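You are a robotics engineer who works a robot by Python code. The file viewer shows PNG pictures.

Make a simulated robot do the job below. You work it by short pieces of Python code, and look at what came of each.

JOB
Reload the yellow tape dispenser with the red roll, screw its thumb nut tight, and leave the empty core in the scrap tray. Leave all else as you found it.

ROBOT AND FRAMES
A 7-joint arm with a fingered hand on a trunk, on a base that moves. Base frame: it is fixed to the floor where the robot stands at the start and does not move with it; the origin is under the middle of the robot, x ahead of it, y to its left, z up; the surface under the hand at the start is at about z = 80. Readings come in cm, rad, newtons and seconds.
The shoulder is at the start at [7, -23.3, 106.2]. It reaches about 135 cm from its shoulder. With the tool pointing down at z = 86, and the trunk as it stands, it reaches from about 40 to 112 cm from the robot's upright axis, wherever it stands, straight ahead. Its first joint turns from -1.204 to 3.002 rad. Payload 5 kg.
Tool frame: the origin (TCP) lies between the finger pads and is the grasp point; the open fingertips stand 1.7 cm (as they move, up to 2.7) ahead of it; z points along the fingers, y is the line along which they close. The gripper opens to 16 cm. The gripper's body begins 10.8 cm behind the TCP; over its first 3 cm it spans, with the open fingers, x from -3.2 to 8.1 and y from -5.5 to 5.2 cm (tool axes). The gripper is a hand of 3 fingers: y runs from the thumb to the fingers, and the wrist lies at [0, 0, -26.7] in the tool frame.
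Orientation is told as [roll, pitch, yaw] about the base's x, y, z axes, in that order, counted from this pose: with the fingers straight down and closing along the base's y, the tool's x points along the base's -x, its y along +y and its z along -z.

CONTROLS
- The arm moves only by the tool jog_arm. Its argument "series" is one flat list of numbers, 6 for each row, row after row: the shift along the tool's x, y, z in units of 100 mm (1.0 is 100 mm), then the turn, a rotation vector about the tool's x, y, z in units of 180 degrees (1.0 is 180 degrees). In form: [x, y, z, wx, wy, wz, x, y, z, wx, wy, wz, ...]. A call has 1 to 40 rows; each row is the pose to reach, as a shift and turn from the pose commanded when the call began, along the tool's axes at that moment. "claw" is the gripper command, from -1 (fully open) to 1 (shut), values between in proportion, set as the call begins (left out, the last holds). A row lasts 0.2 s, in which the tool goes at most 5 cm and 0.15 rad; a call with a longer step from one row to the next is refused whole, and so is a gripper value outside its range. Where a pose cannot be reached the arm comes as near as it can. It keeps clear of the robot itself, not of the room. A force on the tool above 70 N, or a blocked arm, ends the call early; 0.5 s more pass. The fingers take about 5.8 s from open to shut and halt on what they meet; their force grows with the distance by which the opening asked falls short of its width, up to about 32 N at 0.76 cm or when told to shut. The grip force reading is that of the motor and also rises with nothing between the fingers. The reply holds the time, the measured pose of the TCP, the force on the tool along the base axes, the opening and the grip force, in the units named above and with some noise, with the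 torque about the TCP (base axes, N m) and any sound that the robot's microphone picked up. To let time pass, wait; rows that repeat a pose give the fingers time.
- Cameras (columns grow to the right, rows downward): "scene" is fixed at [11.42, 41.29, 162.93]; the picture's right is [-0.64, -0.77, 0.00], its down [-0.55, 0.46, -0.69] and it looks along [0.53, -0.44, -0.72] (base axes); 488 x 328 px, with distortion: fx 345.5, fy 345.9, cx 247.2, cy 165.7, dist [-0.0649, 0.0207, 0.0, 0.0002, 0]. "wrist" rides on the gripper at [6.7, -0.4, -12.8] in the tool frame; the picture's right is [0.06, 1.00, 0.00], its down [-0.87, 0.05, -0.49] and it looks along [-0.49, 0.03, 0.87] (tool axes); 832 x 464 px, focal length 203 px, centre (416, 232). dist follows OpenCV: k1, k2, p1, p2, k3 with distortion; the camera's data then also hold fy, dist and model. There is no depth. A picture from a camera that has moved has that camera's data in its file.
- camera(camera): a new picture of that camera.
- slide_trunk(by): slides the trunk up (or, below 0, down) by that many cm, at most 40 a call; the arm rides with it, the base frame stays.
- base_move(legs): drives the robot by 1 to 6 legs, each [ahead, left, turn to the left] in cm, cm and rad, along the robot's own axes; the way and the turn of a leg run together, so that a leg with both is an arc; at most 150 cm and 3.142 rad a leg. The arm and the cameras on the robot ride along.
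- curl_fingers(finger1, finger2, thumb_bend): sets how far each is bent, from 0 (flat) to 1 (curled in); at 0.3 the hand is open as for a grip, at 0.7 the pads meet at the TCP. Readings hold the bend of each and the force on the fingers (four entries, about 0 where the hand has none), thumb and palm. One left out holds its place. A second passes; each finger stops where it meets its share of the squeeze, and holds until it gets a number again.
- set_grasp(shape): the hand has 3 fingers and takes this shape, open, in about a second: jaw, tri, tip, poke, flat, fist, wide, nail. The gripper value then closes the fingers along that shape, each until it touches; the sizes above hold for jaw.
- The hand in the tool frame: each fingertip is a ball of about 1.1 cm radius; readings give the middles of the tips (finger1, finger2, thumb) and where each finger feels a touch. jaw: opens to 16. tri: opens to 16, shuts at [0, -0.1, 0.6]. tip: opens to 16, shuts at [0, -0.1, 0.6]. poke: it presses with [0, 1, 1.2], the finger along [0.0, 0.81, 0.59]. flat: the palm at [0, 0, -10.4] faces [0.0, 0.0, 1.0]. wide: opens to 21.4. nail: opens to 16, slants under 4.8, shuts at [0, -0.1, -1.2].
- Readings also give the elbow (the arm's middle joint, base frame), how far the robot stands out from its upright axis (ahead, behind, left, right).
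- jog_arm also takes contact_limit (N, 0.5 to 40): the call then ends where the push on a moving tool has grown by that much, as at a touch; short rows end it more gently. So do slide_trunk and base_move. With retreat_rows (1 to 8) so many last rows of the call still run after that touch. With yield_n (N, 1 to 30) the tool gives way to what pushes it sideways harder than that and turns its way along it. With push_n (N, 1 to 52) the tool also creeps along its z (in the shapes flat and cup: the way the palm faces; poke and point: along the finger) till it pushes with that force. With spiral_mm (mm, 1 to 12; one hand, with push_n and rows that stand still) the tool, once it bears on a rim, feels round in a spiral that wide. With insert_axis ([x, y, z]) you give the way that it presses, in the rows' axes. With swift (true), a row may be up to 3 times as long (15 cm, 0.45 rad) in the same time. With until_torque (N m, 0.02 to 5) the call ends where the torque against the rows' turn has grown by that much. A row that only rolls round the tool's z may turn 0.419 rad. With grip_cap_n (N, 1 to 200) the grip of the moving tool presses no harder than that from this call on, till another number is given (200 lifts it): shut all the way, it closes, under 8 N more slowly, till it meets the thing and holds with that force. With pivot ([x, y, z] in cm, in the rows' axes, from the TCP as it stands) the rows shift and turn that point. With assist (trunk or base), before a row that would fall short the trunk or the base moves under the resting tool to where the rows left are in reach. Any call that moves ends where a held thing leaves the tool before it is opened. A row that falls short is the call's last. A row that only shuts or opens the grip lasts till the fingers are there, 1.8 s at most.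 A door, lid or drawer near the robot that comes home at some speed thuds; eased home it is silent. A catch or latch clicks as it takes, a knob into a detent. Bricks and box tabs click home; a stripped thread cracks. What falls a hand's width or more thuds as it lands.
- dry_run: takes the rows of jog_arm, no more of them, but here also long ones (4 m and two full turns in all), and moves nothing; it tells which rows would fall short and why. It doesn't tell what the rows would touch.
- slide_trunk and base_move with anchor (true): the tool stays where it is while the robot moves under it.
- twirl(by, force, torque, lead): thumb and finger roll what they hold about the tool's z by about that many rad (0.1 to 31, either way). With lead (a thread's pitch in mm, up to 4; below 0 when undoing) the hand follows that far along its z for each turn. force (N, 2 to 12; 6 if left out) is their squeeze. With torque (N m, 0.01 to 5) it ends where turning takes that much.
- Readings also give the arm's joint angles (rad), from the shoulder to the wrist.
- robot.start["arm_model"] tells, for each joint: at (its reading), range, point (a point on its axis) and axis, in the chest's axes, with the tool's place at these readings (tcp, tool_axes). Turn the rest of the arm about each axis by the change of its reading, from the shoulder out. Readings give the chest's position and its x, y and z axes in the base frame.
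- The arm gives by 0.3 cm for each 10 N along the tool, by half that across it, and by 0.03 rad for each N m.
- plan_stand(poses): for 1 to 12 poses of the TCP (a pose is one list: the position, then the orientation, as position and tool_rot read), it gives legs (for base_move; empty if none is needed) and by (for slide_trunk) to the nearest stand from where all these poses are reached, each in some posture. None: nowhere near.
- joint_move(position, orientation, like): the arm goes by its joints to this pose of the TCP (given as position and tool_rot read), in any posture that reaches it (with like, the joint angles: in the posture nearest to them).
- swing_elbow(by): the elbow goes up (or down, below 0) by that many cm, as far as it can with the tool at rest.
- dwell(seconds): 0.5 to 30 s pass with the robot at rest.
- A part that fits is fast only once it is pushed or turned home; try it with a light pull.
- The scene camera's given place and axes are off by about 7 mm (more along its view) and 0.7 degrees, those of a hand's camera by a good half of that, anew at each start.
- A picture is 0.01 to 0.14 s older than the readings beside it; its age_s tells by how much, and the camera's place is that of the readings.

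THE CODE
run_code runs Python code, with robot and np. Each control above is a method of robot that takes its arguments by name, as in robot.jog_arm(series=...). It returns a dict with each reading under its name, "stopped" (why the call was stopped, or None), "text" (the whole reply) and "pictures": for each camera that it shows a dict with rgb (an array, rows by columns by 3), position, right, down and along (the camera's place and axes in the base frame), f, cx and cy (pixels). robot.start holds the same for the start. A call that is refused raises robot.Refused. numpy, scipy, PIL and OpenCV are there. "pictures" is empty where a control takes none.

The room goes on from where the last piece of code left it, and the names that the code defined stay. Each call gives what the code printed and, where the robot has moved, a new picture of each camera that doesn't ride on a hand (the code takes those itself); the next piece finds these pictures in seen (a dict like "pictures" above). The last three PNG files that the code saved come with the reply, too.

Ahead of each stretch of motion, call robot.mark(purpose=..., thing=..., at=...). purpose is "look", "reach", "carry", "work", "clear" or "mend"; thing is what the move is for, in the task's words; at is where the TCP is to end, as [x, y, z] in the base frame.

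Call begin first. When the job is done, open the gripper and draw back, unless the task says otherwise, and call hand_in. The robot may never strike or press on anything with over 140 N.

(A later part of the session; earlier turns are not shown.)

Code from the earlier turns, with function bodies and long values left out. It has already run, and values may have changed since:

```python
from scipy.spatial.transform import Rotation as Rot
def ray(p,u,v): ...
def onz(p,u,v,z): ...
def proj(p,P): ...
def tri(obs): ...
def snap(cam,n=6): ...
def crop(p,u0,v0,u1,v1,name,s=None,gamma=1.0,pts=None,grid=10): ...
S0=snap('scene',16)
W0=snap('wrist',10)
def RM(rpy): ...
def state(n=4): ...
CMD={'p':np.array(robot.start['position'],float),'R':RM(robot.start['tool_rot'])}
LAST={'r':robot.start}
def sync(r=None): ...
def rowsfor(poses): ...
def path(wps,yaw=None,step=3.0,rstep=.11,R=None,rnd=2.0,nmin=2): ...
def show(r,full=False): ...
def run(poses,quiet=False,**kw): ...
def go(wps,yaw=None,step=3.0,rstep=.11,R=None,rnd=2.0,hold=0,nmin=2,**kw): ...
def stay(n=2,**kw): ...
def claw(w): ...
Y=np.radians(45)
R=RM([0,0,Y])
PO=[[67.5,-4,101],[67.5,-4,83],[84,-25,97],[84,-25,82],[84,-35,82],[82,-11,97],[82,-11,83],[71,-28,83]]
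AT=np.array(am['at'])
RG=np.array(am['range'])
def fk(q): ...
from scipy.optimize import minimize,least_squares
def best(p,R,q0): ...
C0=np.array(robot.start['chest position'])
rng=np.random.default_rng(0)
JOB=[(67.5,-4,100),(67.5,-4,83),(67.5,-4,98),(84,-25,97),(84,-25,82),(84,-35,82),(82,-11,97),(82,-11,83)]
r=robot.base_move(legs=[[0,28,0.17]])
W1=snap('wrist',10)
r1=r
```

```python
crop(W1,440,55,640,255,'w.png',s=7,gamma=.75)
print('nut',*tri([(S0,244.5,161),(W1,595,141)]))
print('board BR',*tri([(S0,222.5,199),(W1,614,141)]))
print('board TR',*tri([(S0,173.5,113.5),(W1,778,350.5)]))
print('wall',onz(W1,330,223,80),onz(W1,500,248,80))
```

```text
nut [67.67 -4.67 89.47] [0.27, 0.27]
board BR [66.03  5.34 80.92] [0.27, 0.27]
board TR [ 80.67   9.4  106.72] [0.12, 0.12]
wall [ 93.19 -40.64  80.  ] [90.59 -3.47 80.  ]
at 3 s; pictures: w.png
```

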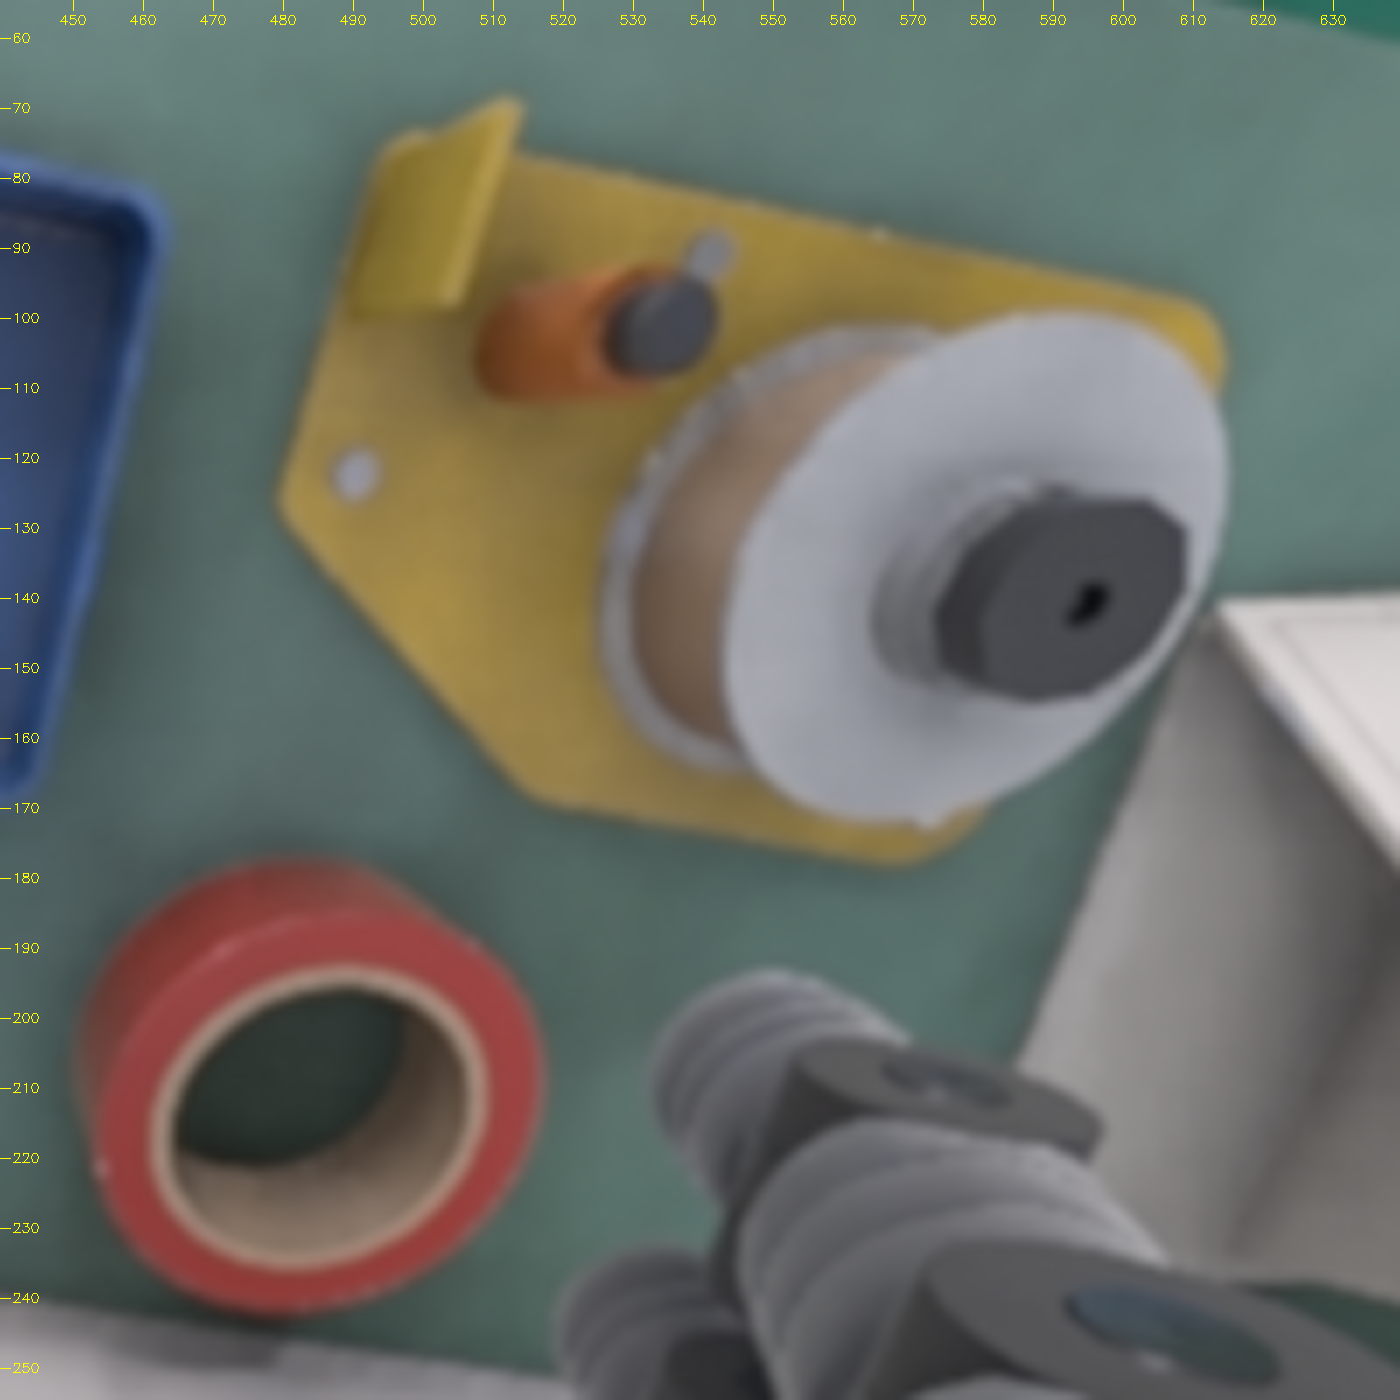

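```python
robot.mark(purpose='reach',thing='thumb nut',at=[67.6,-4.6,95])
r=robot.set_grasp(shape='tip');show(r)
r2=go([(67.6,-4.6,101),(67.6,-4.6,95)],yaw=Y,claw=claw(6.5),step=3.0,rnd=6,hold=2)
W2=snap('wrist',12);S2=snap('scene',8)
print({k:v for k,v in W2.items() if k!='rgb'})
crop(W2,0,0,832,464,'w.png',s=2,grid=50)
crop(W2,300,100,520,300,'w2.png',s=6,gamma=.75)
```

```text
clock: 3.5
position: [76.93, -26.25, 105.09]
tool_rot: [0.001, 0.003, 0.176]
ft_force: [-0.1, 0.8, 0.0]
ft_torque: [-0.01, 0.03, 0.02]
opening: 16.0
grasp_force: 0.1
finger forces: [0.0, 0.1, 0.0, 0.1, 0.0, 0.0]
fingertips: [[1.55, 9.02, 0.65], [-1.49, 9.01, 0.62], [0.03, -9.14, 0.51]]
joint angles: [-0.332, 2.4, 0.15, 1.518, -1.299, 0.782, 0.272]
robot x, y, heading: [-2.27, 28.14, 0.177]
--
clock: 7.6
position: [67.26, -4.6, 95.18]
tool_rot: [-0.002, -0.002, 0.782]
ft_force: [0.6, 0.6, 0.3]
mean force: [0.12, 0.07, -0.03]
ft_torque: [0.0, 0.01, 0.03]
opening: 6.52
grasp_force: 0.3
finger forces: [0.1, 0.0, 0.1, 0.0, 0.0, 0.1]
fingertips: [[1.49, 4.3, 0.62], [-1.49, 4.24, 0.59], [0.03, -4.42, 0.43]]
joint angles: [-0.335, 2.377, 0.353, 2.04, -1.087, 0.6, 0.302]
joints allow a turn about the tool's z of: [2.618, -3.316]
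robot x, y, heading: [-2.27, 28.14, 0.177]
--
{'position': array([ 62.83,  -9.49, 107.97]), 'right': array([-0.75,  0.66, -0.  ]), 'down': array([0.58, 0.65, 0.49]), 'along': array([ 0.33,  0.37, -0.87]), 'f': 202.9, 'cx': 416.0, 'cy': 232.0, 'age_s': 0.036}
at 8 s; pictures: scene, w.png, w2.png
```

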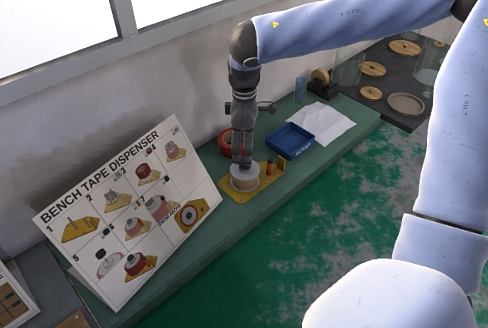

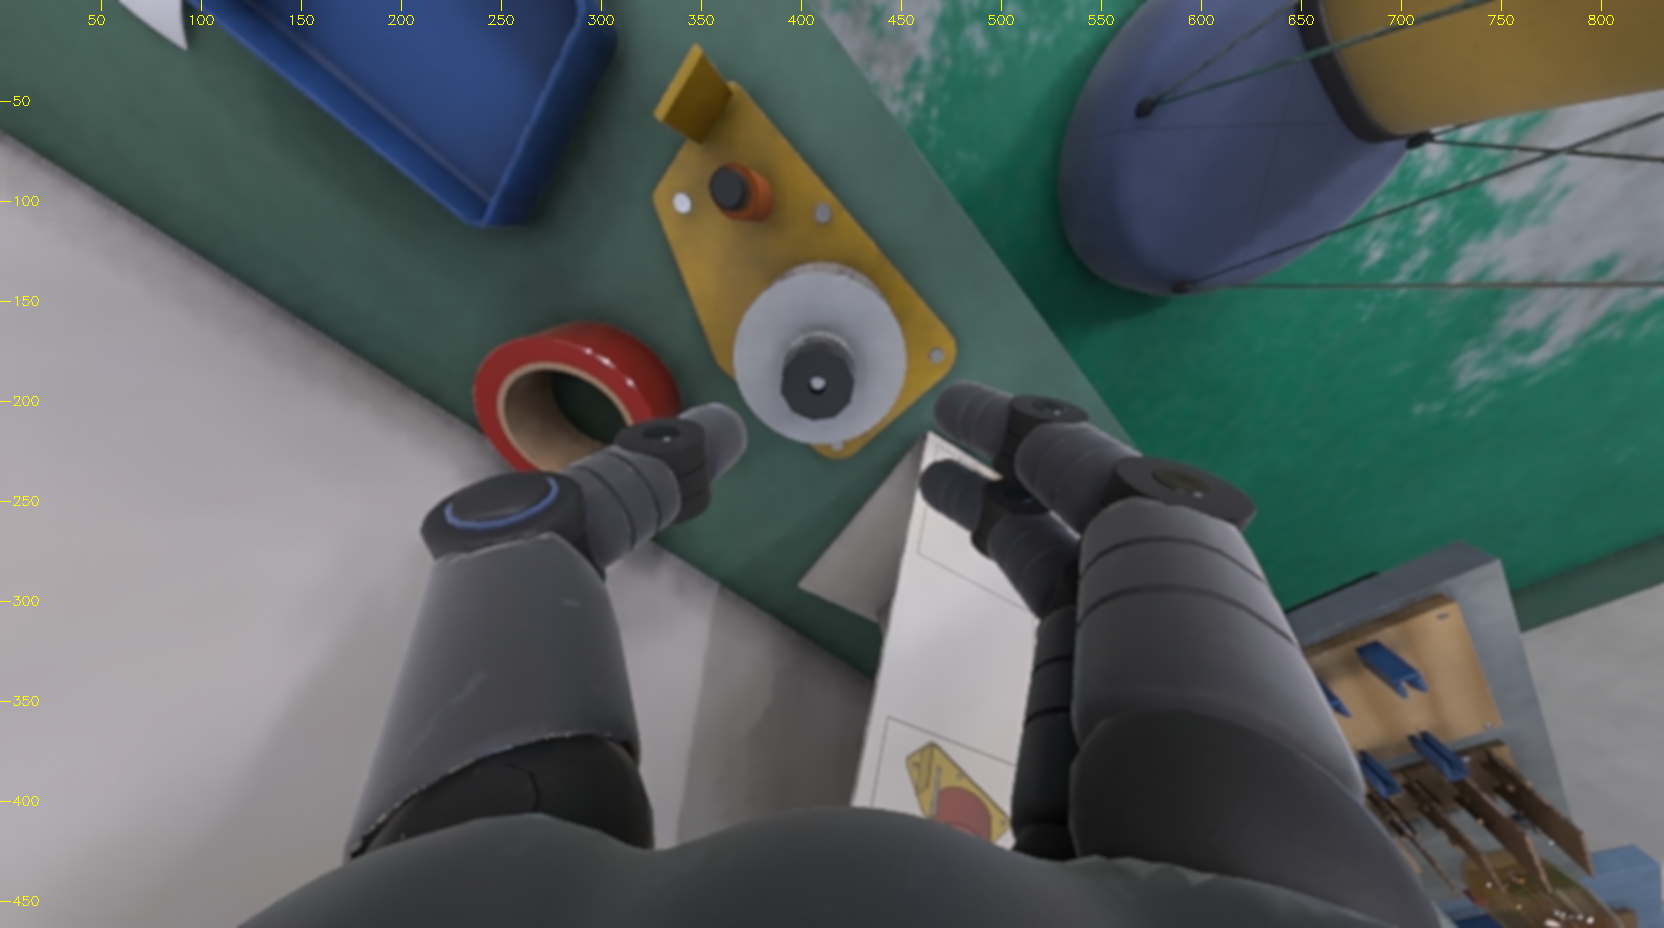

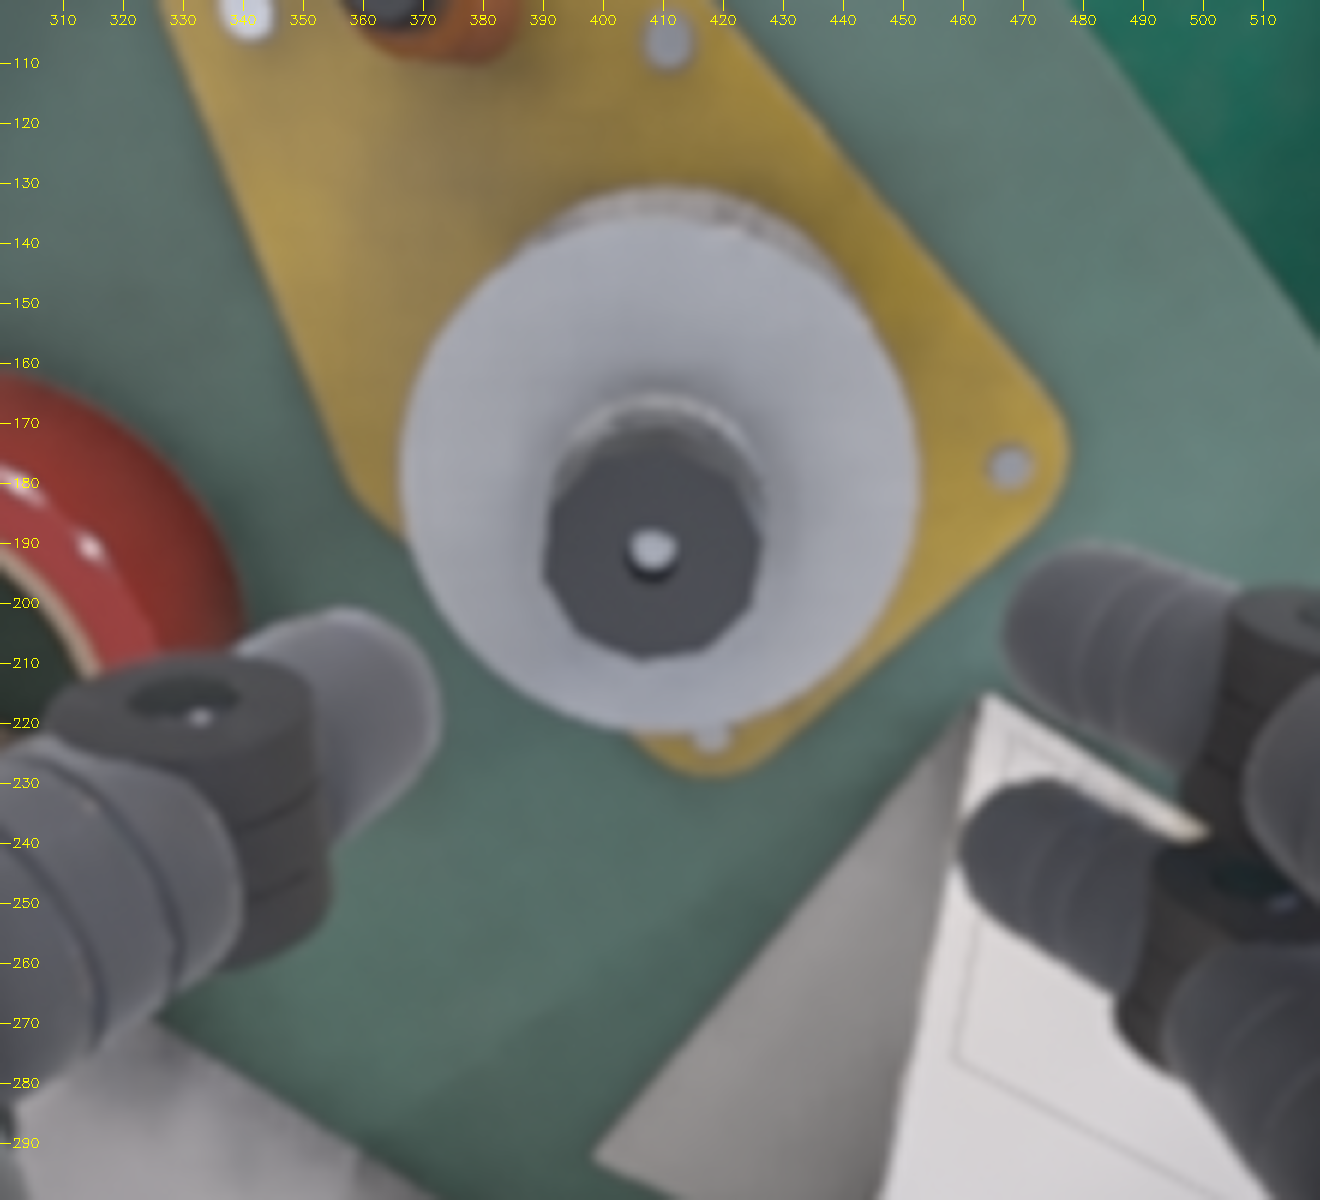

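```python
np.set_printoptions(precision=3,suppress=True)
for i in range(3):
    p=robot.camera(camera='wrist')['pictures']['wrist'];print(p['position'],p['along'])
for W,rr in [(W0,robot.start),(W1,r1),(W2,r2)]:
    Rr=RM(rr['tool_rot']);print(Rr.T@(W['position']-rr['position']),Rr.T@W['right'],Rr.T@W['along'])
crop(W2,220,10,420,245,'w2.png',s=6,gamma=.75)
print('nut',*tri([(W2,408.2,192),(W1,595,141)]))
print('screw',*tri([(W2,340.7,101),(W1,490.4,122.4),(W0,700.5,178)]))
print('screw',*tri([(W2,411,106),(W1,541,91),(W0,759.5,145.3)]))
print('screw',*tri([(W2,467.8,177.3),(W0,823,149.5)]))
print('small nut',*tri([(W2,364,93),(W1,535.5,101),(W0,789,168.3)]))
print(proj(W2,np.array(r2['position'])+np.array(r2['fingertips'])@RM(r2['tool_rot']).T))
print(proj(W1,np.array(r1['position'])+np.array(r1['fingertips'])@RM(r1['tool_rot']).T))
```

```text
[ 62.83  -9.49 107.97] [ 0.326  0.369 -0.87 ]
[ 62.83  -9.49 107.97] [ 0.326  0.369 -0.87 ]
[ 62.83  -9.49 107.97] [ 0.326  0.369 -0.87 ]
[  6.526  -0.368 -12.908] [0.063 0.998 0.   ] [-0.492  0.031  0.87 ]
[  6.741  -0.38  -12.74 ] [ 0.063  0.998 -0.   ] [-0.491  0.032  0.87 ]
[  6.563  -0.373 -12.802] [ 0.066  0.998 -0.001] [-0.49   0.034  0.871]
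nut [67.422 -5.437 90.051] [0.13, 0.13]
screw [ 68.16  -16.162  81.552] [0.14, 0.09, 0.11]
screw [ 62.559 -10.679  81.725] [0.01, 0.14, 0.13]
screw [62.345 -0.184 82.171] [0.04, 0.04]
small nut [ 65.    -13.664  87.989] [0.13, 0.18, 0.12]
[[477.004 204.896]
 [468.159 240.837]
 [353.597 217.407]]
[[542.584 210.084]
 [528.377 245.832]
 [288.118 215.583]]
at 8 s; pictures: w2.png
```

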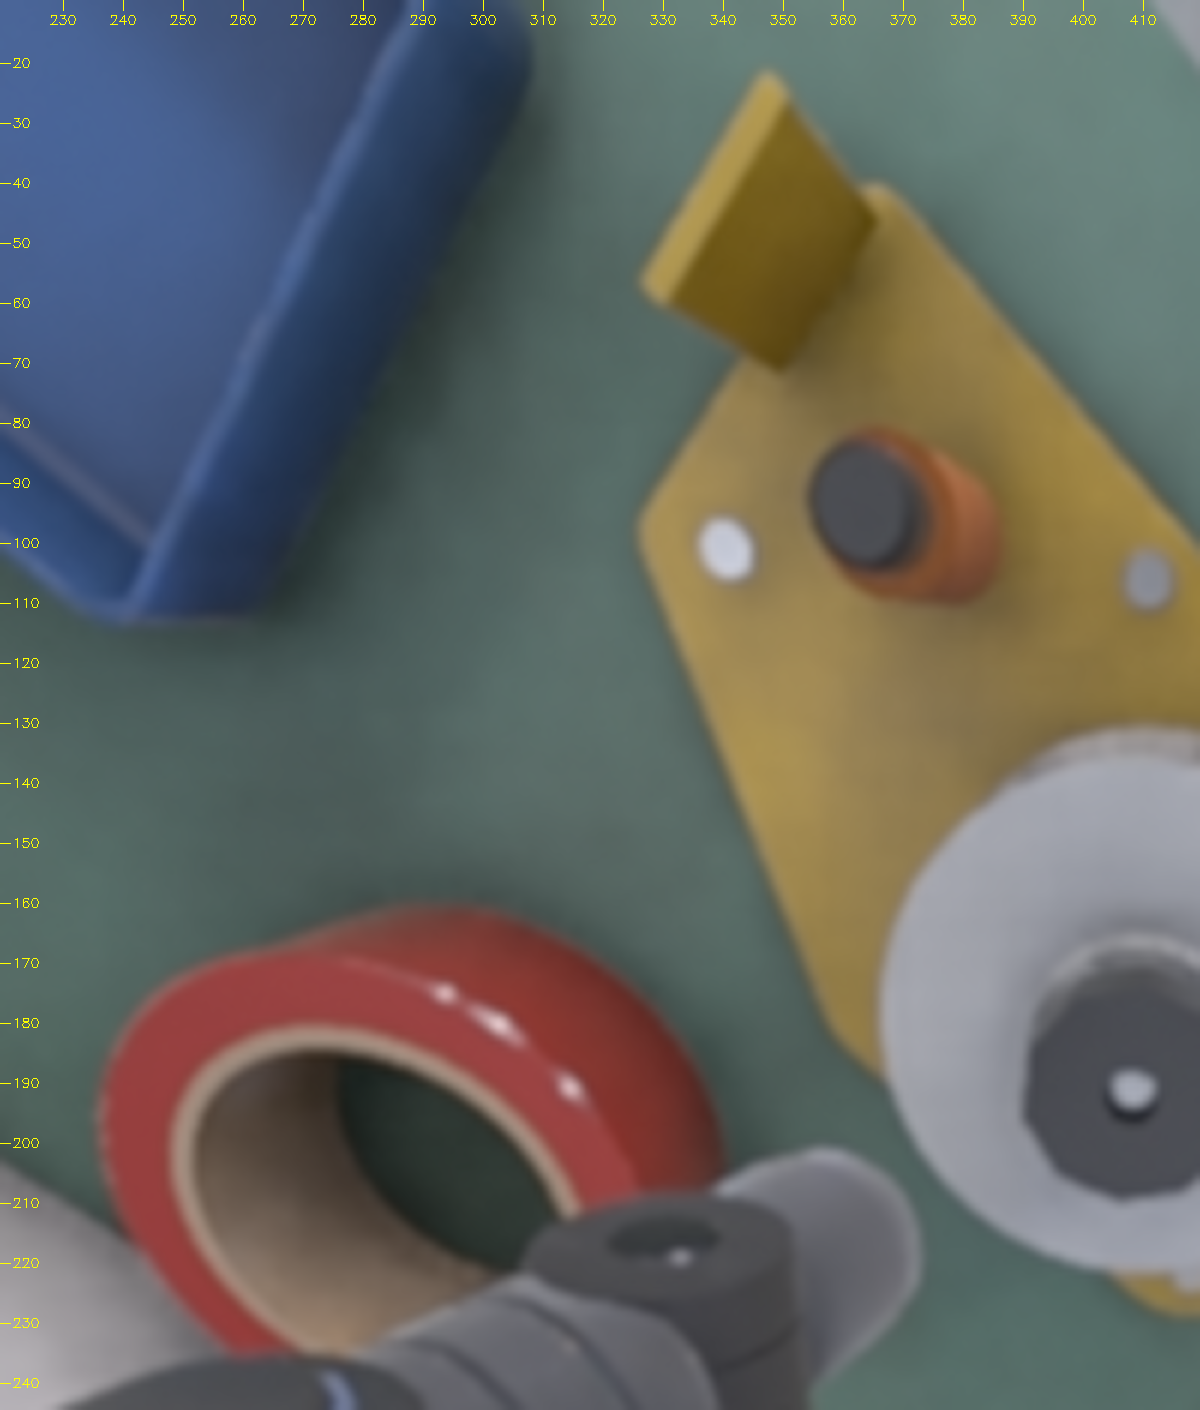

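```python
from scipy.ndimage import map_coordinates,gaussian_filter
def edges(p,uv,w=3.0,minc=2.0):
    uv=np.array(uv);t=np.gradient(uv,axis=0);n=np.stack([t[:,1],-t[:,0]],1);n/=np.linalg.norm(n,axis=1)[:,None]
    s=np.arange(-w,w+.01,.1);out=[]
    Q=uv[:,None,:]+s[None,:,None]*n[:,None,:]
    V=np.stack([map_coordinates(gaussian_filter(p['rgb'][:,:,c].astype(float),.5),[Q[...,1],Q[...,0]],order=3,mode='nearest') for c in range(3)],-1)
    G=np.linalg.norm(np.gradient(V,.1,axis=1),axis=2)
    for i in range(len(uv)):
        k=G[i].argmax()
        if 0<k<len(s)-1 and G[i,k]>minc and 1<Q[i,k,0]<p['rgb'].shape[1]-2: out.append(Q[i,k])
    return np.array(out)
def circ(c,r,a0=0,a1=360,n=60):
    a=np.radians(np.linspace(a0,a1,n));return np.array(c)+r*np.stack([np.cos(a),np.sin(a),0*a],1)
def c2(c,r,a0,a1,n=25): return circ([*c,0],r,a0,a1,n)[:,:2]
def rays(p,uv): return np.array([ray(p,u,v)[1] for u,v in uv]) if 'dist' in p else (lambda d:d/np.linalg.norm(d,axis=1)[:,None])(np.outer((uv[:,0]-p['cx'])/p['f'],p['right'])+np.outer((uv[:,1]-p['cy'])/p['f'],p['down'])+p['along'])
def cres(p,uv,c,r):
    d=rays(p,uv);t=(c[2]-p['position'][2])/d[:,2];X=p['position']+d*t[:,None]
    v=X-c;Xc=c+v/np.linalg.norm(v,axis=1)[:,None]*r
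    return (np.linalg.norm(v,axis=1)-r)*p['f']/((X-p['position'])@p['along'])
def corr(p,e):
    M=np.stack([p['right'],p['down'],p['along']],1);M2=M@Rot.from_rotvec(e[3:6]).as_matrix()
    q=dict(p);q['position']=p['position']+M@e[:3];q['right'],q['down'],q['along']=M2.T;q['cx']=p['cx']-.5;q['cy']=p['cy']-.5
    return q
TC=dict(position=np.array([6.68,-.375,-12.78]),right=np.array([.064,.998,0.]),along=np.array([-.491,.032,.8705]),f=202.9,cx=416.,cy=232.)
TC['down']=np.cross(TC['along'],TC['right'])
tipE=[(edges(W2,c2((356.8,217.5),16.3,-110,50)),(0.0,-4.42,.45)),(edges(W2,c2((482.5,205.5),16,125,285)),(1.5,4.29,.61)),(edges(W2,c2((474,243.5),14.5,135,280)),(-1.5,4.26,.6)),
      (edges(W1,c2((551,211),17.5,140,290)),(1.52,9.02,.65)),(edges(W1,c2((535,249),16,160,280)),(-1.5,9.01,.63)),(edges(W1,c2((289,214),17,-110,20)),(0.02,-9.14,.51))]
def sres(p,uv,c,r):
    d=rays(p,uv);v=np.array(c)-p['position'];return (np.linalg.norm(np.cross(d,v),axis=1)-r)*p['f']/np.linalg.norm(v)
def fitc(obs,c,r,fixz=False,fixr=False,it=3,w=3):
    x=np.r_[c,r].astype(float)
    for k in range(it):
        E=[(p,edges(p,proj(p,circ(x[:3],x[3],a0,a1)),w if k==0 else 1.5)) for p,a0,a1 in obs]
        f=lambda y:np.r_[np.concatenate([cres(p,e,y[:3],y[3]) for p,e in E]),(y[2]-c[2])*(1e3 if fixz else 0),(y[3]-r)*(1e3 if fixr else 0)]
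        s=least_squares(f,x,loss='soft_l1',f_scale=.3);x=s.x
    return x,float(np.median(np.abs(s.fun))),E
rollE=[];discE=[]
for W,c,a in [(W0,(692.5,254.5),(0,360)),(W1,(485,214),(0,360)),(W2,(284,210),(-50,130+0)),(S0,(233.5,137.5),(0,360))]:
    if W is W2: a=(170,380)
    x,m,E=fitc([(W,*a)],onz(W,*c,85.5),3.8,fixz=True,w=2);print('roll',x,m);rollE.append(E[0][1])
for W,c,a in [(W1,(579,136),(-150,30)),(W2,(409.4,180),(-90,180)),(S0,(244.5,169),(30,250))]:
    x,m,E=fitc([(W,*a)],onz(W,*c,87),4.5,fixz=True,w=3);print('disc',x,m);discE.append(E[0][1])
crop(W2,220,100,520,300,'w2.png',s=5,gamma=.75,pts=np.vstack([t[0] for t in tipE[:3]]+[rollE[2],discE[1]]))
crop(W1,260,80,630,280,'w.png',s=4,gamma=.75,pts=np.vstack([t[0] for t in tipE[3:]]+[rollE[1],discE[0]]))
```

```text
roll [ 82.605 -11.641  85.5     3.977] 0.19010194923476148
roll [ 81.984 -12.527  85.5     3.663] 0.030669272415331735
roll [ 81.347 -12.641  85.5     3.757] 0.30904876128843733
roll [ 82.202 -11.339  85.5     3.699] 0.2544363952940966
disc [67.462 -5.459 87.     4.596] 0.10614655951623897
disc [67.322 -5.446 87.     4.493] 0.09483590318218552
disc [67.329 -4.068 87.     4.562] 0.09454268903180998
at 8 s; pictures: w2.png, w.png
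```

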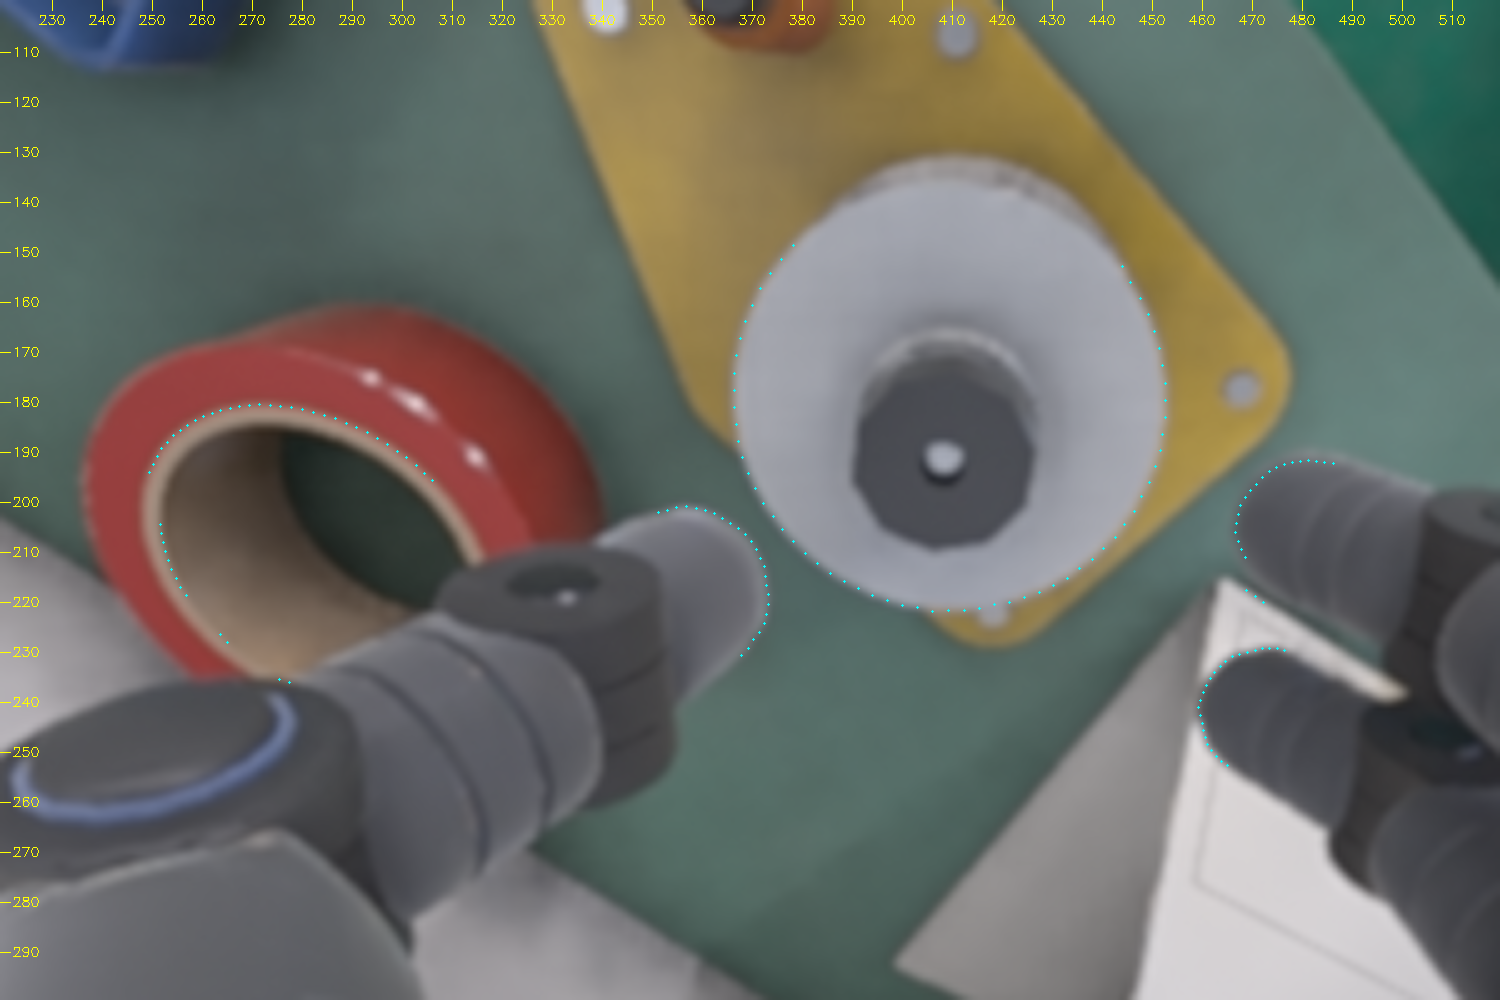

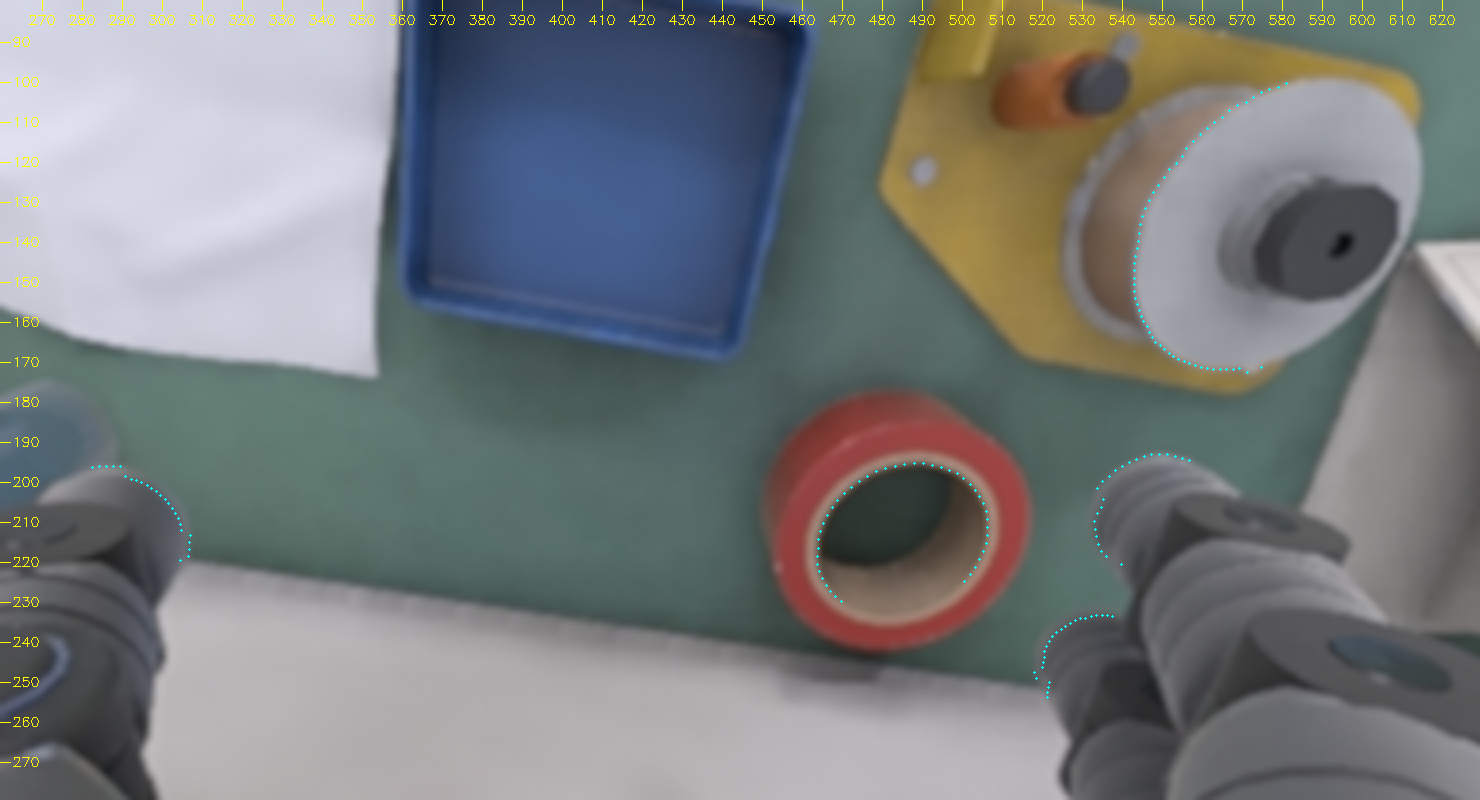

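```python
def red(p):
    q=dict(p);a=p['rgb'];x=(a[:,:,0]-a[:,:,1]);q['rgb']=np.stack([x,x,x],-1);return q
rollE=[]
for W,c,a in [(W0,(692.5,254.5),(0,360)),(W1,(485,214),(0,360)),(W2,(284,210),(170,380)),(S0,(233.5,137.5),(0,360))]:
    x,m,E=fitc([(red(W),*a)],onz(W,*c,85.5),4.0,fixz=True,w=3 if W is not S0 else 1.5);print('roll',x,m);rollE.append(E[0][1])
PTS={'nut':[(2,408.2,192),(1,595,141),(3,244.5,161)],
's1':[(2,340.6,101),(1,490.4,122.4),(0,700.5,178)],
's2':[(2,411,106),(1,541,91),(0,759.5,145.3),(3,267,181.3)],
's3':[(2,467.8,177.3),(0,823,149.5),(3,240.7,199)],
's4':[(2,418.2,222),(3,220.7,182.3)],
'sn':[(2,362.5,93.3),(1,535.5,101),(0,789,168.3),(3,270.2,158.7)],
'b1':[(2,347.6,22),(1,512.7,68.7),(0,767.5,148),(3,285,159.3)],
'b2':[(2,328,58.7),(1,503.7,97.7),(0,751,169),(3,278,154.6)],
'bd':[(2,464,214.7),(1,613.2,141),(3,222.5,199)],
'sup':[(2,397.7,292.3),(0,756.5,257.7)]}
V=[W0,W1,W2,S0];names=list(PTS)
X0=np.array([tri([(V[i],u,v) for i,u,v in PTS[n]])[0] for n in names])
def unpack(x): return x[:6],x[6:12],x[12:30].reshape(3,6),x[30:32],x[32:36],x[36:].reshape(-1,3)
def res(x,wt=1):
    e,es,ev,rt,ro,X=unpack(x)
    C=[corr(V[i],e+ev[i]) for i in range(3)]+[corr(S0,es)]
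    o=[e[:3]/.3,e[3:]/.006,es[:3]/.7,es[3:]/.012,(ev[:,:3]/[[.2],[.06],[.06]]).ravel(),(ev[:,3:]/[[.003],[.0015],[.0015]]).ravel(),(rt-1.1)/.1]
    for n,P in zip(names,X):
        for i,u,v in PTS[n]: o.append((proj(C[i],P)[0]-[u,v])/.5)
    for i in range(4): o.append(cres(C[i],rollE[i][::3],ro[:3],ro[3])/.6)
    T=corr(TC,e)
    for E,c in tipE: o.append(wt*sres(T,E,c,rt[0] if c[1]<0 else rt[1])/2)
    return np.concatenate(o)
for wt in (0,1):
    s=least_squares(res,np.r_[np.zeros(30),1.15,1.1,82,-12.5,85.5,4,X0.ravel()],loss='soft_l1',args=(wt,))
    e,es,ev,rt,ro,X=unpack(s.x);print(s.cost,'e',e,'es',es,rt,'roll',ro);print(dict(zip(names,X)));print(ev)
EW,ES=e.copy(),es.copy()
C=[corr(V[i],e+ev[i]) for i in range(3)]+[corr(S0,es)]
```

```text
roll [ 82.317 -11.883  85.5     4.206] 0.18247646277863033
roll [ 81.973 -12.536  85.5     4.11 ] 0.09227457664728508
roll [ 81.574 -12.503  85.5     3.988] 0.054165542106988464
roll [ 82.046 -11.288  85.5     3.942] 0.14546449326900351
14.063217067197307 e [-0.026  0.032  0.023 -0.002 -0.011 -0.004] es [ 0.033  0.336 -0.375  0.008  0.006 -0.004] [1.1 1.1] roll [ 82.395 -12.681  85.1     4.124]
{'nut': array([67.718, -5.42 , 89.54 ]), 's1': array([ 68.494, -16.411,  80.873]), 's2': array([ 62.843, -10.773,  80.918]), 's3': array([62.636,  0.232, 80.836]), 's4': array([71.967,  0.894, 80.863]), 'sn': array([ 65.293, -13.861,  87.36 ]), 'b1': array([ 62.816, -17.872,  86.375]), 'b2': array([ 65.774, -17.572,  86.334]), 'bd': array([66.181,  4.478, 80.754]), 'sup': array([84.768,  9.67 , 80.495])}
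[[ 0.047 -0.073  0.052 -0.    -0.001 -0.001]
 [-0.006  0.002  0.013 -0.     0.    -0.001]
 [ 0.001  0.006 -0.017 -0.    -0.     0.001]]
26.805543058663375 e [-0.092 -0.089  0.514 -0.001 -0.01  -0.003] es [-0.038  0.395 -0.272  0.006  0.006 -0.003] [1.209 1.03 ] roll [ 82.536 -12.635  84.532   4.133]
{'nut': array([67.84 , -5.351, 89.017]), 's1': array([ 68.593, -16.36 ,  80.315]), 's2': array([ 62.933, -10.703,  80.369]), 's3': array([62.737,  0.328, 80.297]), 's4': array([72.092,  0.983, 80.308]), 'sn': array([ 65.397, -13.807,  86.82 ]), 'b1': array([ 62.909, -17.825,  85.833]), 'b2': array([ 65.875, -17.527,  85.789]), 'bd': array([66.293,  4.58 , 80.225]), 'sup': array([84.918,  9.754, 79.939])}
[[ 0.024 -0.126  0.064  0.    -0.001 -0.001]
 [-0.006 -0.001  0.017  0.     0.    -0.001]
 [ 0.     0.012 -0.023 -0.    -0.     0.   ]]
at 8 s; pictures: none, as the robot has not moved
```

```python
AXc=np.array([67.84,-5.35])
x,m,E=fitc([(C[1],-20,170),(C[2],-90,170)],[*AXc,86.0],4.5);print('disc top',x,m)
x,m,E=fitc([(C[2],-70,150)],[*AXc,89.02],1.65,fixz=True,w=2);print('nut top',x,m)
def zof(p,u,v,r):
    o,d=ray(p,u,v);a=d[:2]@d[:2];b=2*d[:2]@(o[:2]-AXc);c=(o[:2]-AXc)@(o[:2]-AXc)-r*r
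    t=(-b-np.sqrt(b*b-4*a*c))/(2*a);return (o+t*d)[2]
import matplotlib; matplotlib.use('Agg')
```

```text
disc top [67.86  -5.304 85.854  4.648] 0.0913574519740834
nut top [67.852 -5.313 89.02   1.723] 0.20835904594934979
Traceback (most recent call last):
  File "code15", line 8, in <module>
    import matplotlib; matplotlib.use('Agg')
    ^^^^^^^^^^^^^^^^^
ModuleNotFoundError: No module named 'matplotlib'
at 8 s; pictures: none, as the robot has not moved
```

```python
cs=[(89.02,1.65),(87.4,1.65),(87.1,1.8),(86.0,1.8),(86.0,4.5),(80.8,4.1),(80.8,4.65)]
P=np.vstack([circ([*AXc,z],r,n=40) for z,r in cs])
crop(C[1],520,95,620,180,'w.png',s=14,gamma=.6,pts=proj(C[1],P))
crop(C[0],725,145,832,220,'w2.png',s=14,gamma=.6,pts=proj(C[0],P))
```

```text
at 8 s; pictures: w.png, w2.png
```

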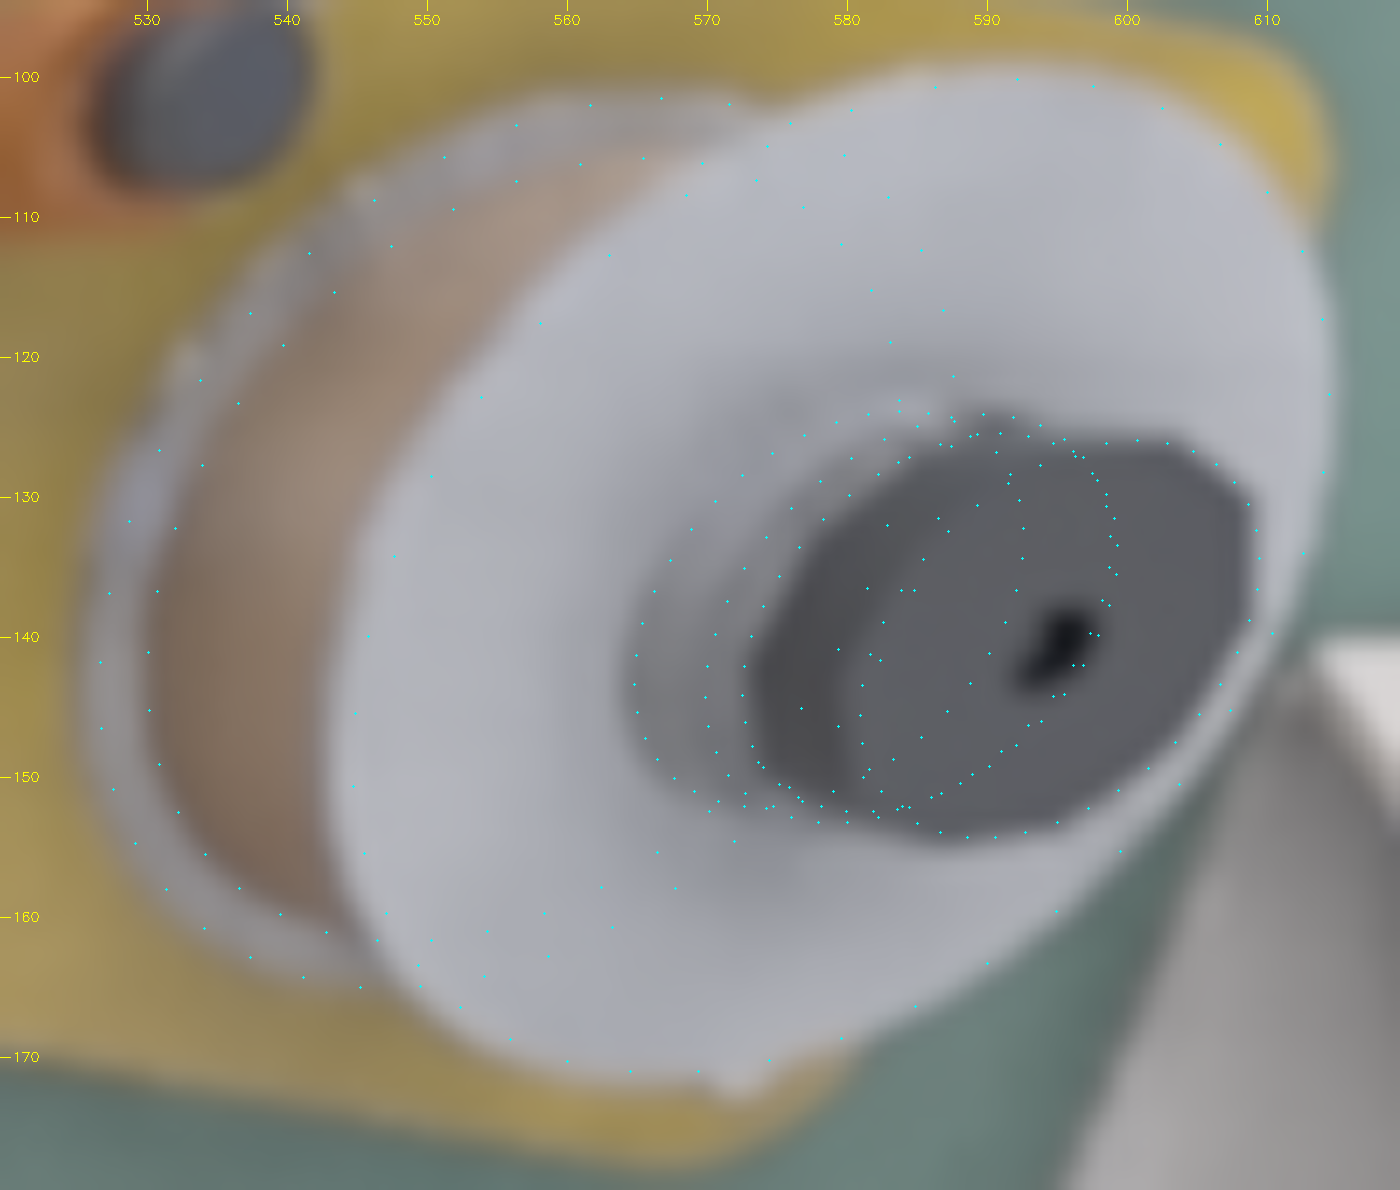

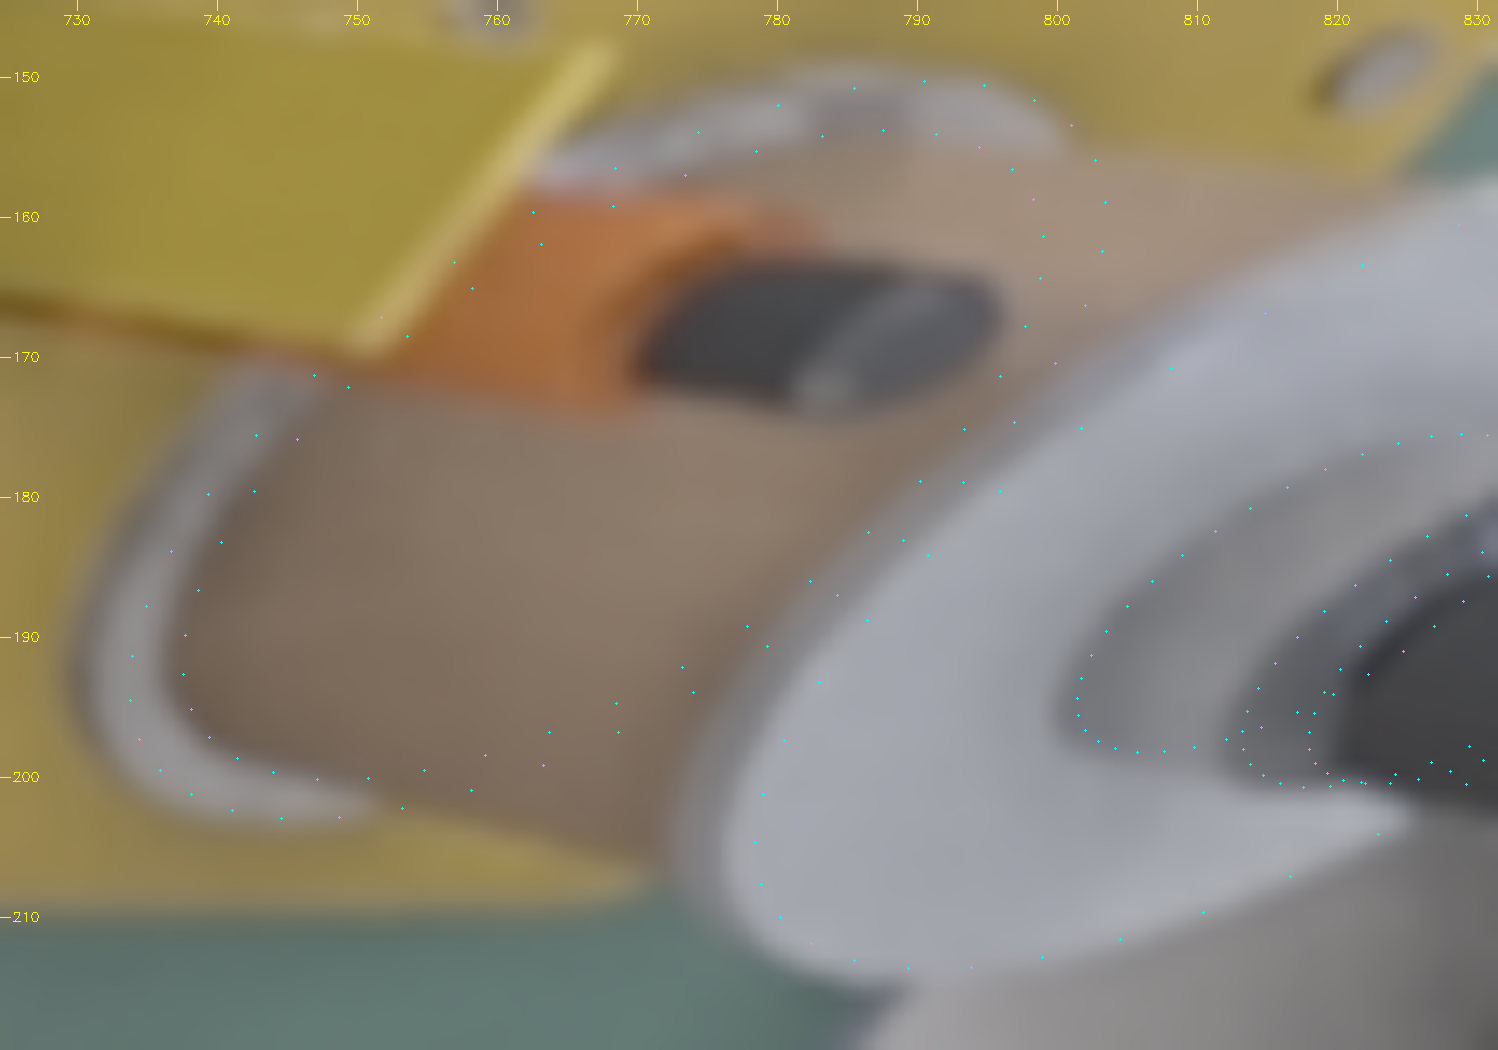

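```python
def wr(n=10): return corr(snap('wrist',n),EW)
def sc(n=8): return corr(snap('scene',n),ES)
def camoff(r=None):
    r=r or LAST['r'];p=robot.camera(camera='wrist')['pictures']['wrist'];return RM(r['tool_rot']).T@(p['position']-r['position'])
sync(r2);CMD['p']+= [0.05,0.05,0]
robot.mark(purpose='reach',thing='thumb nut',at=[67.82,-5.35,89.1])
r3=go([(67.82,-5.35,92),(67.82,-5.35,89.1)],yaw=Y,claw=claw(4.8),step=1.3,hold=2)
print(camoff())
W3=wr();S3=sc()
crop(W3,330,150,510,290,'w.png',s=8,gamma=.7,pts=proj(W3,np.vstack([circ([*AXc,89.02],1.72),circ([*AXc,85.85],4.65)])))
crop(S3,205,115,325,210,'s.png',s=10,gamma=.7)
```

```text
clock: 9.7
position: [67.76, -5.41, 89.09]
tool_rot: [0.0, 0.002, 0.789]
ft_force: [0.2, -0.2, 0.5]
mean force: [-0.18, 0.49, 0.11]
ft_torque: [0.01, 0.02, 0.0]
opening: 4.87
grasp_force: 0.0
finger forces: [0.0, 0.0, 0.0, 0.0, 0.0, 0.0]
fingertips: [[1.51, 3.42, 0.51], [-1.45, 3.43, 0.6], [0.01, -3.6, 0.49]]
joint angles: [-0.414, 2.34, 0.337, 2.056, -1.045, 0.506, 0.307]
joints allow a turn about the tool's z of: [2.618, -3.316]
robot x, y, heading: [-2.27, 28.14, 0.177]
--
[  6.54   -0.493 -12.727]
at 10 s; pictures: scene, w.png, s.png
```

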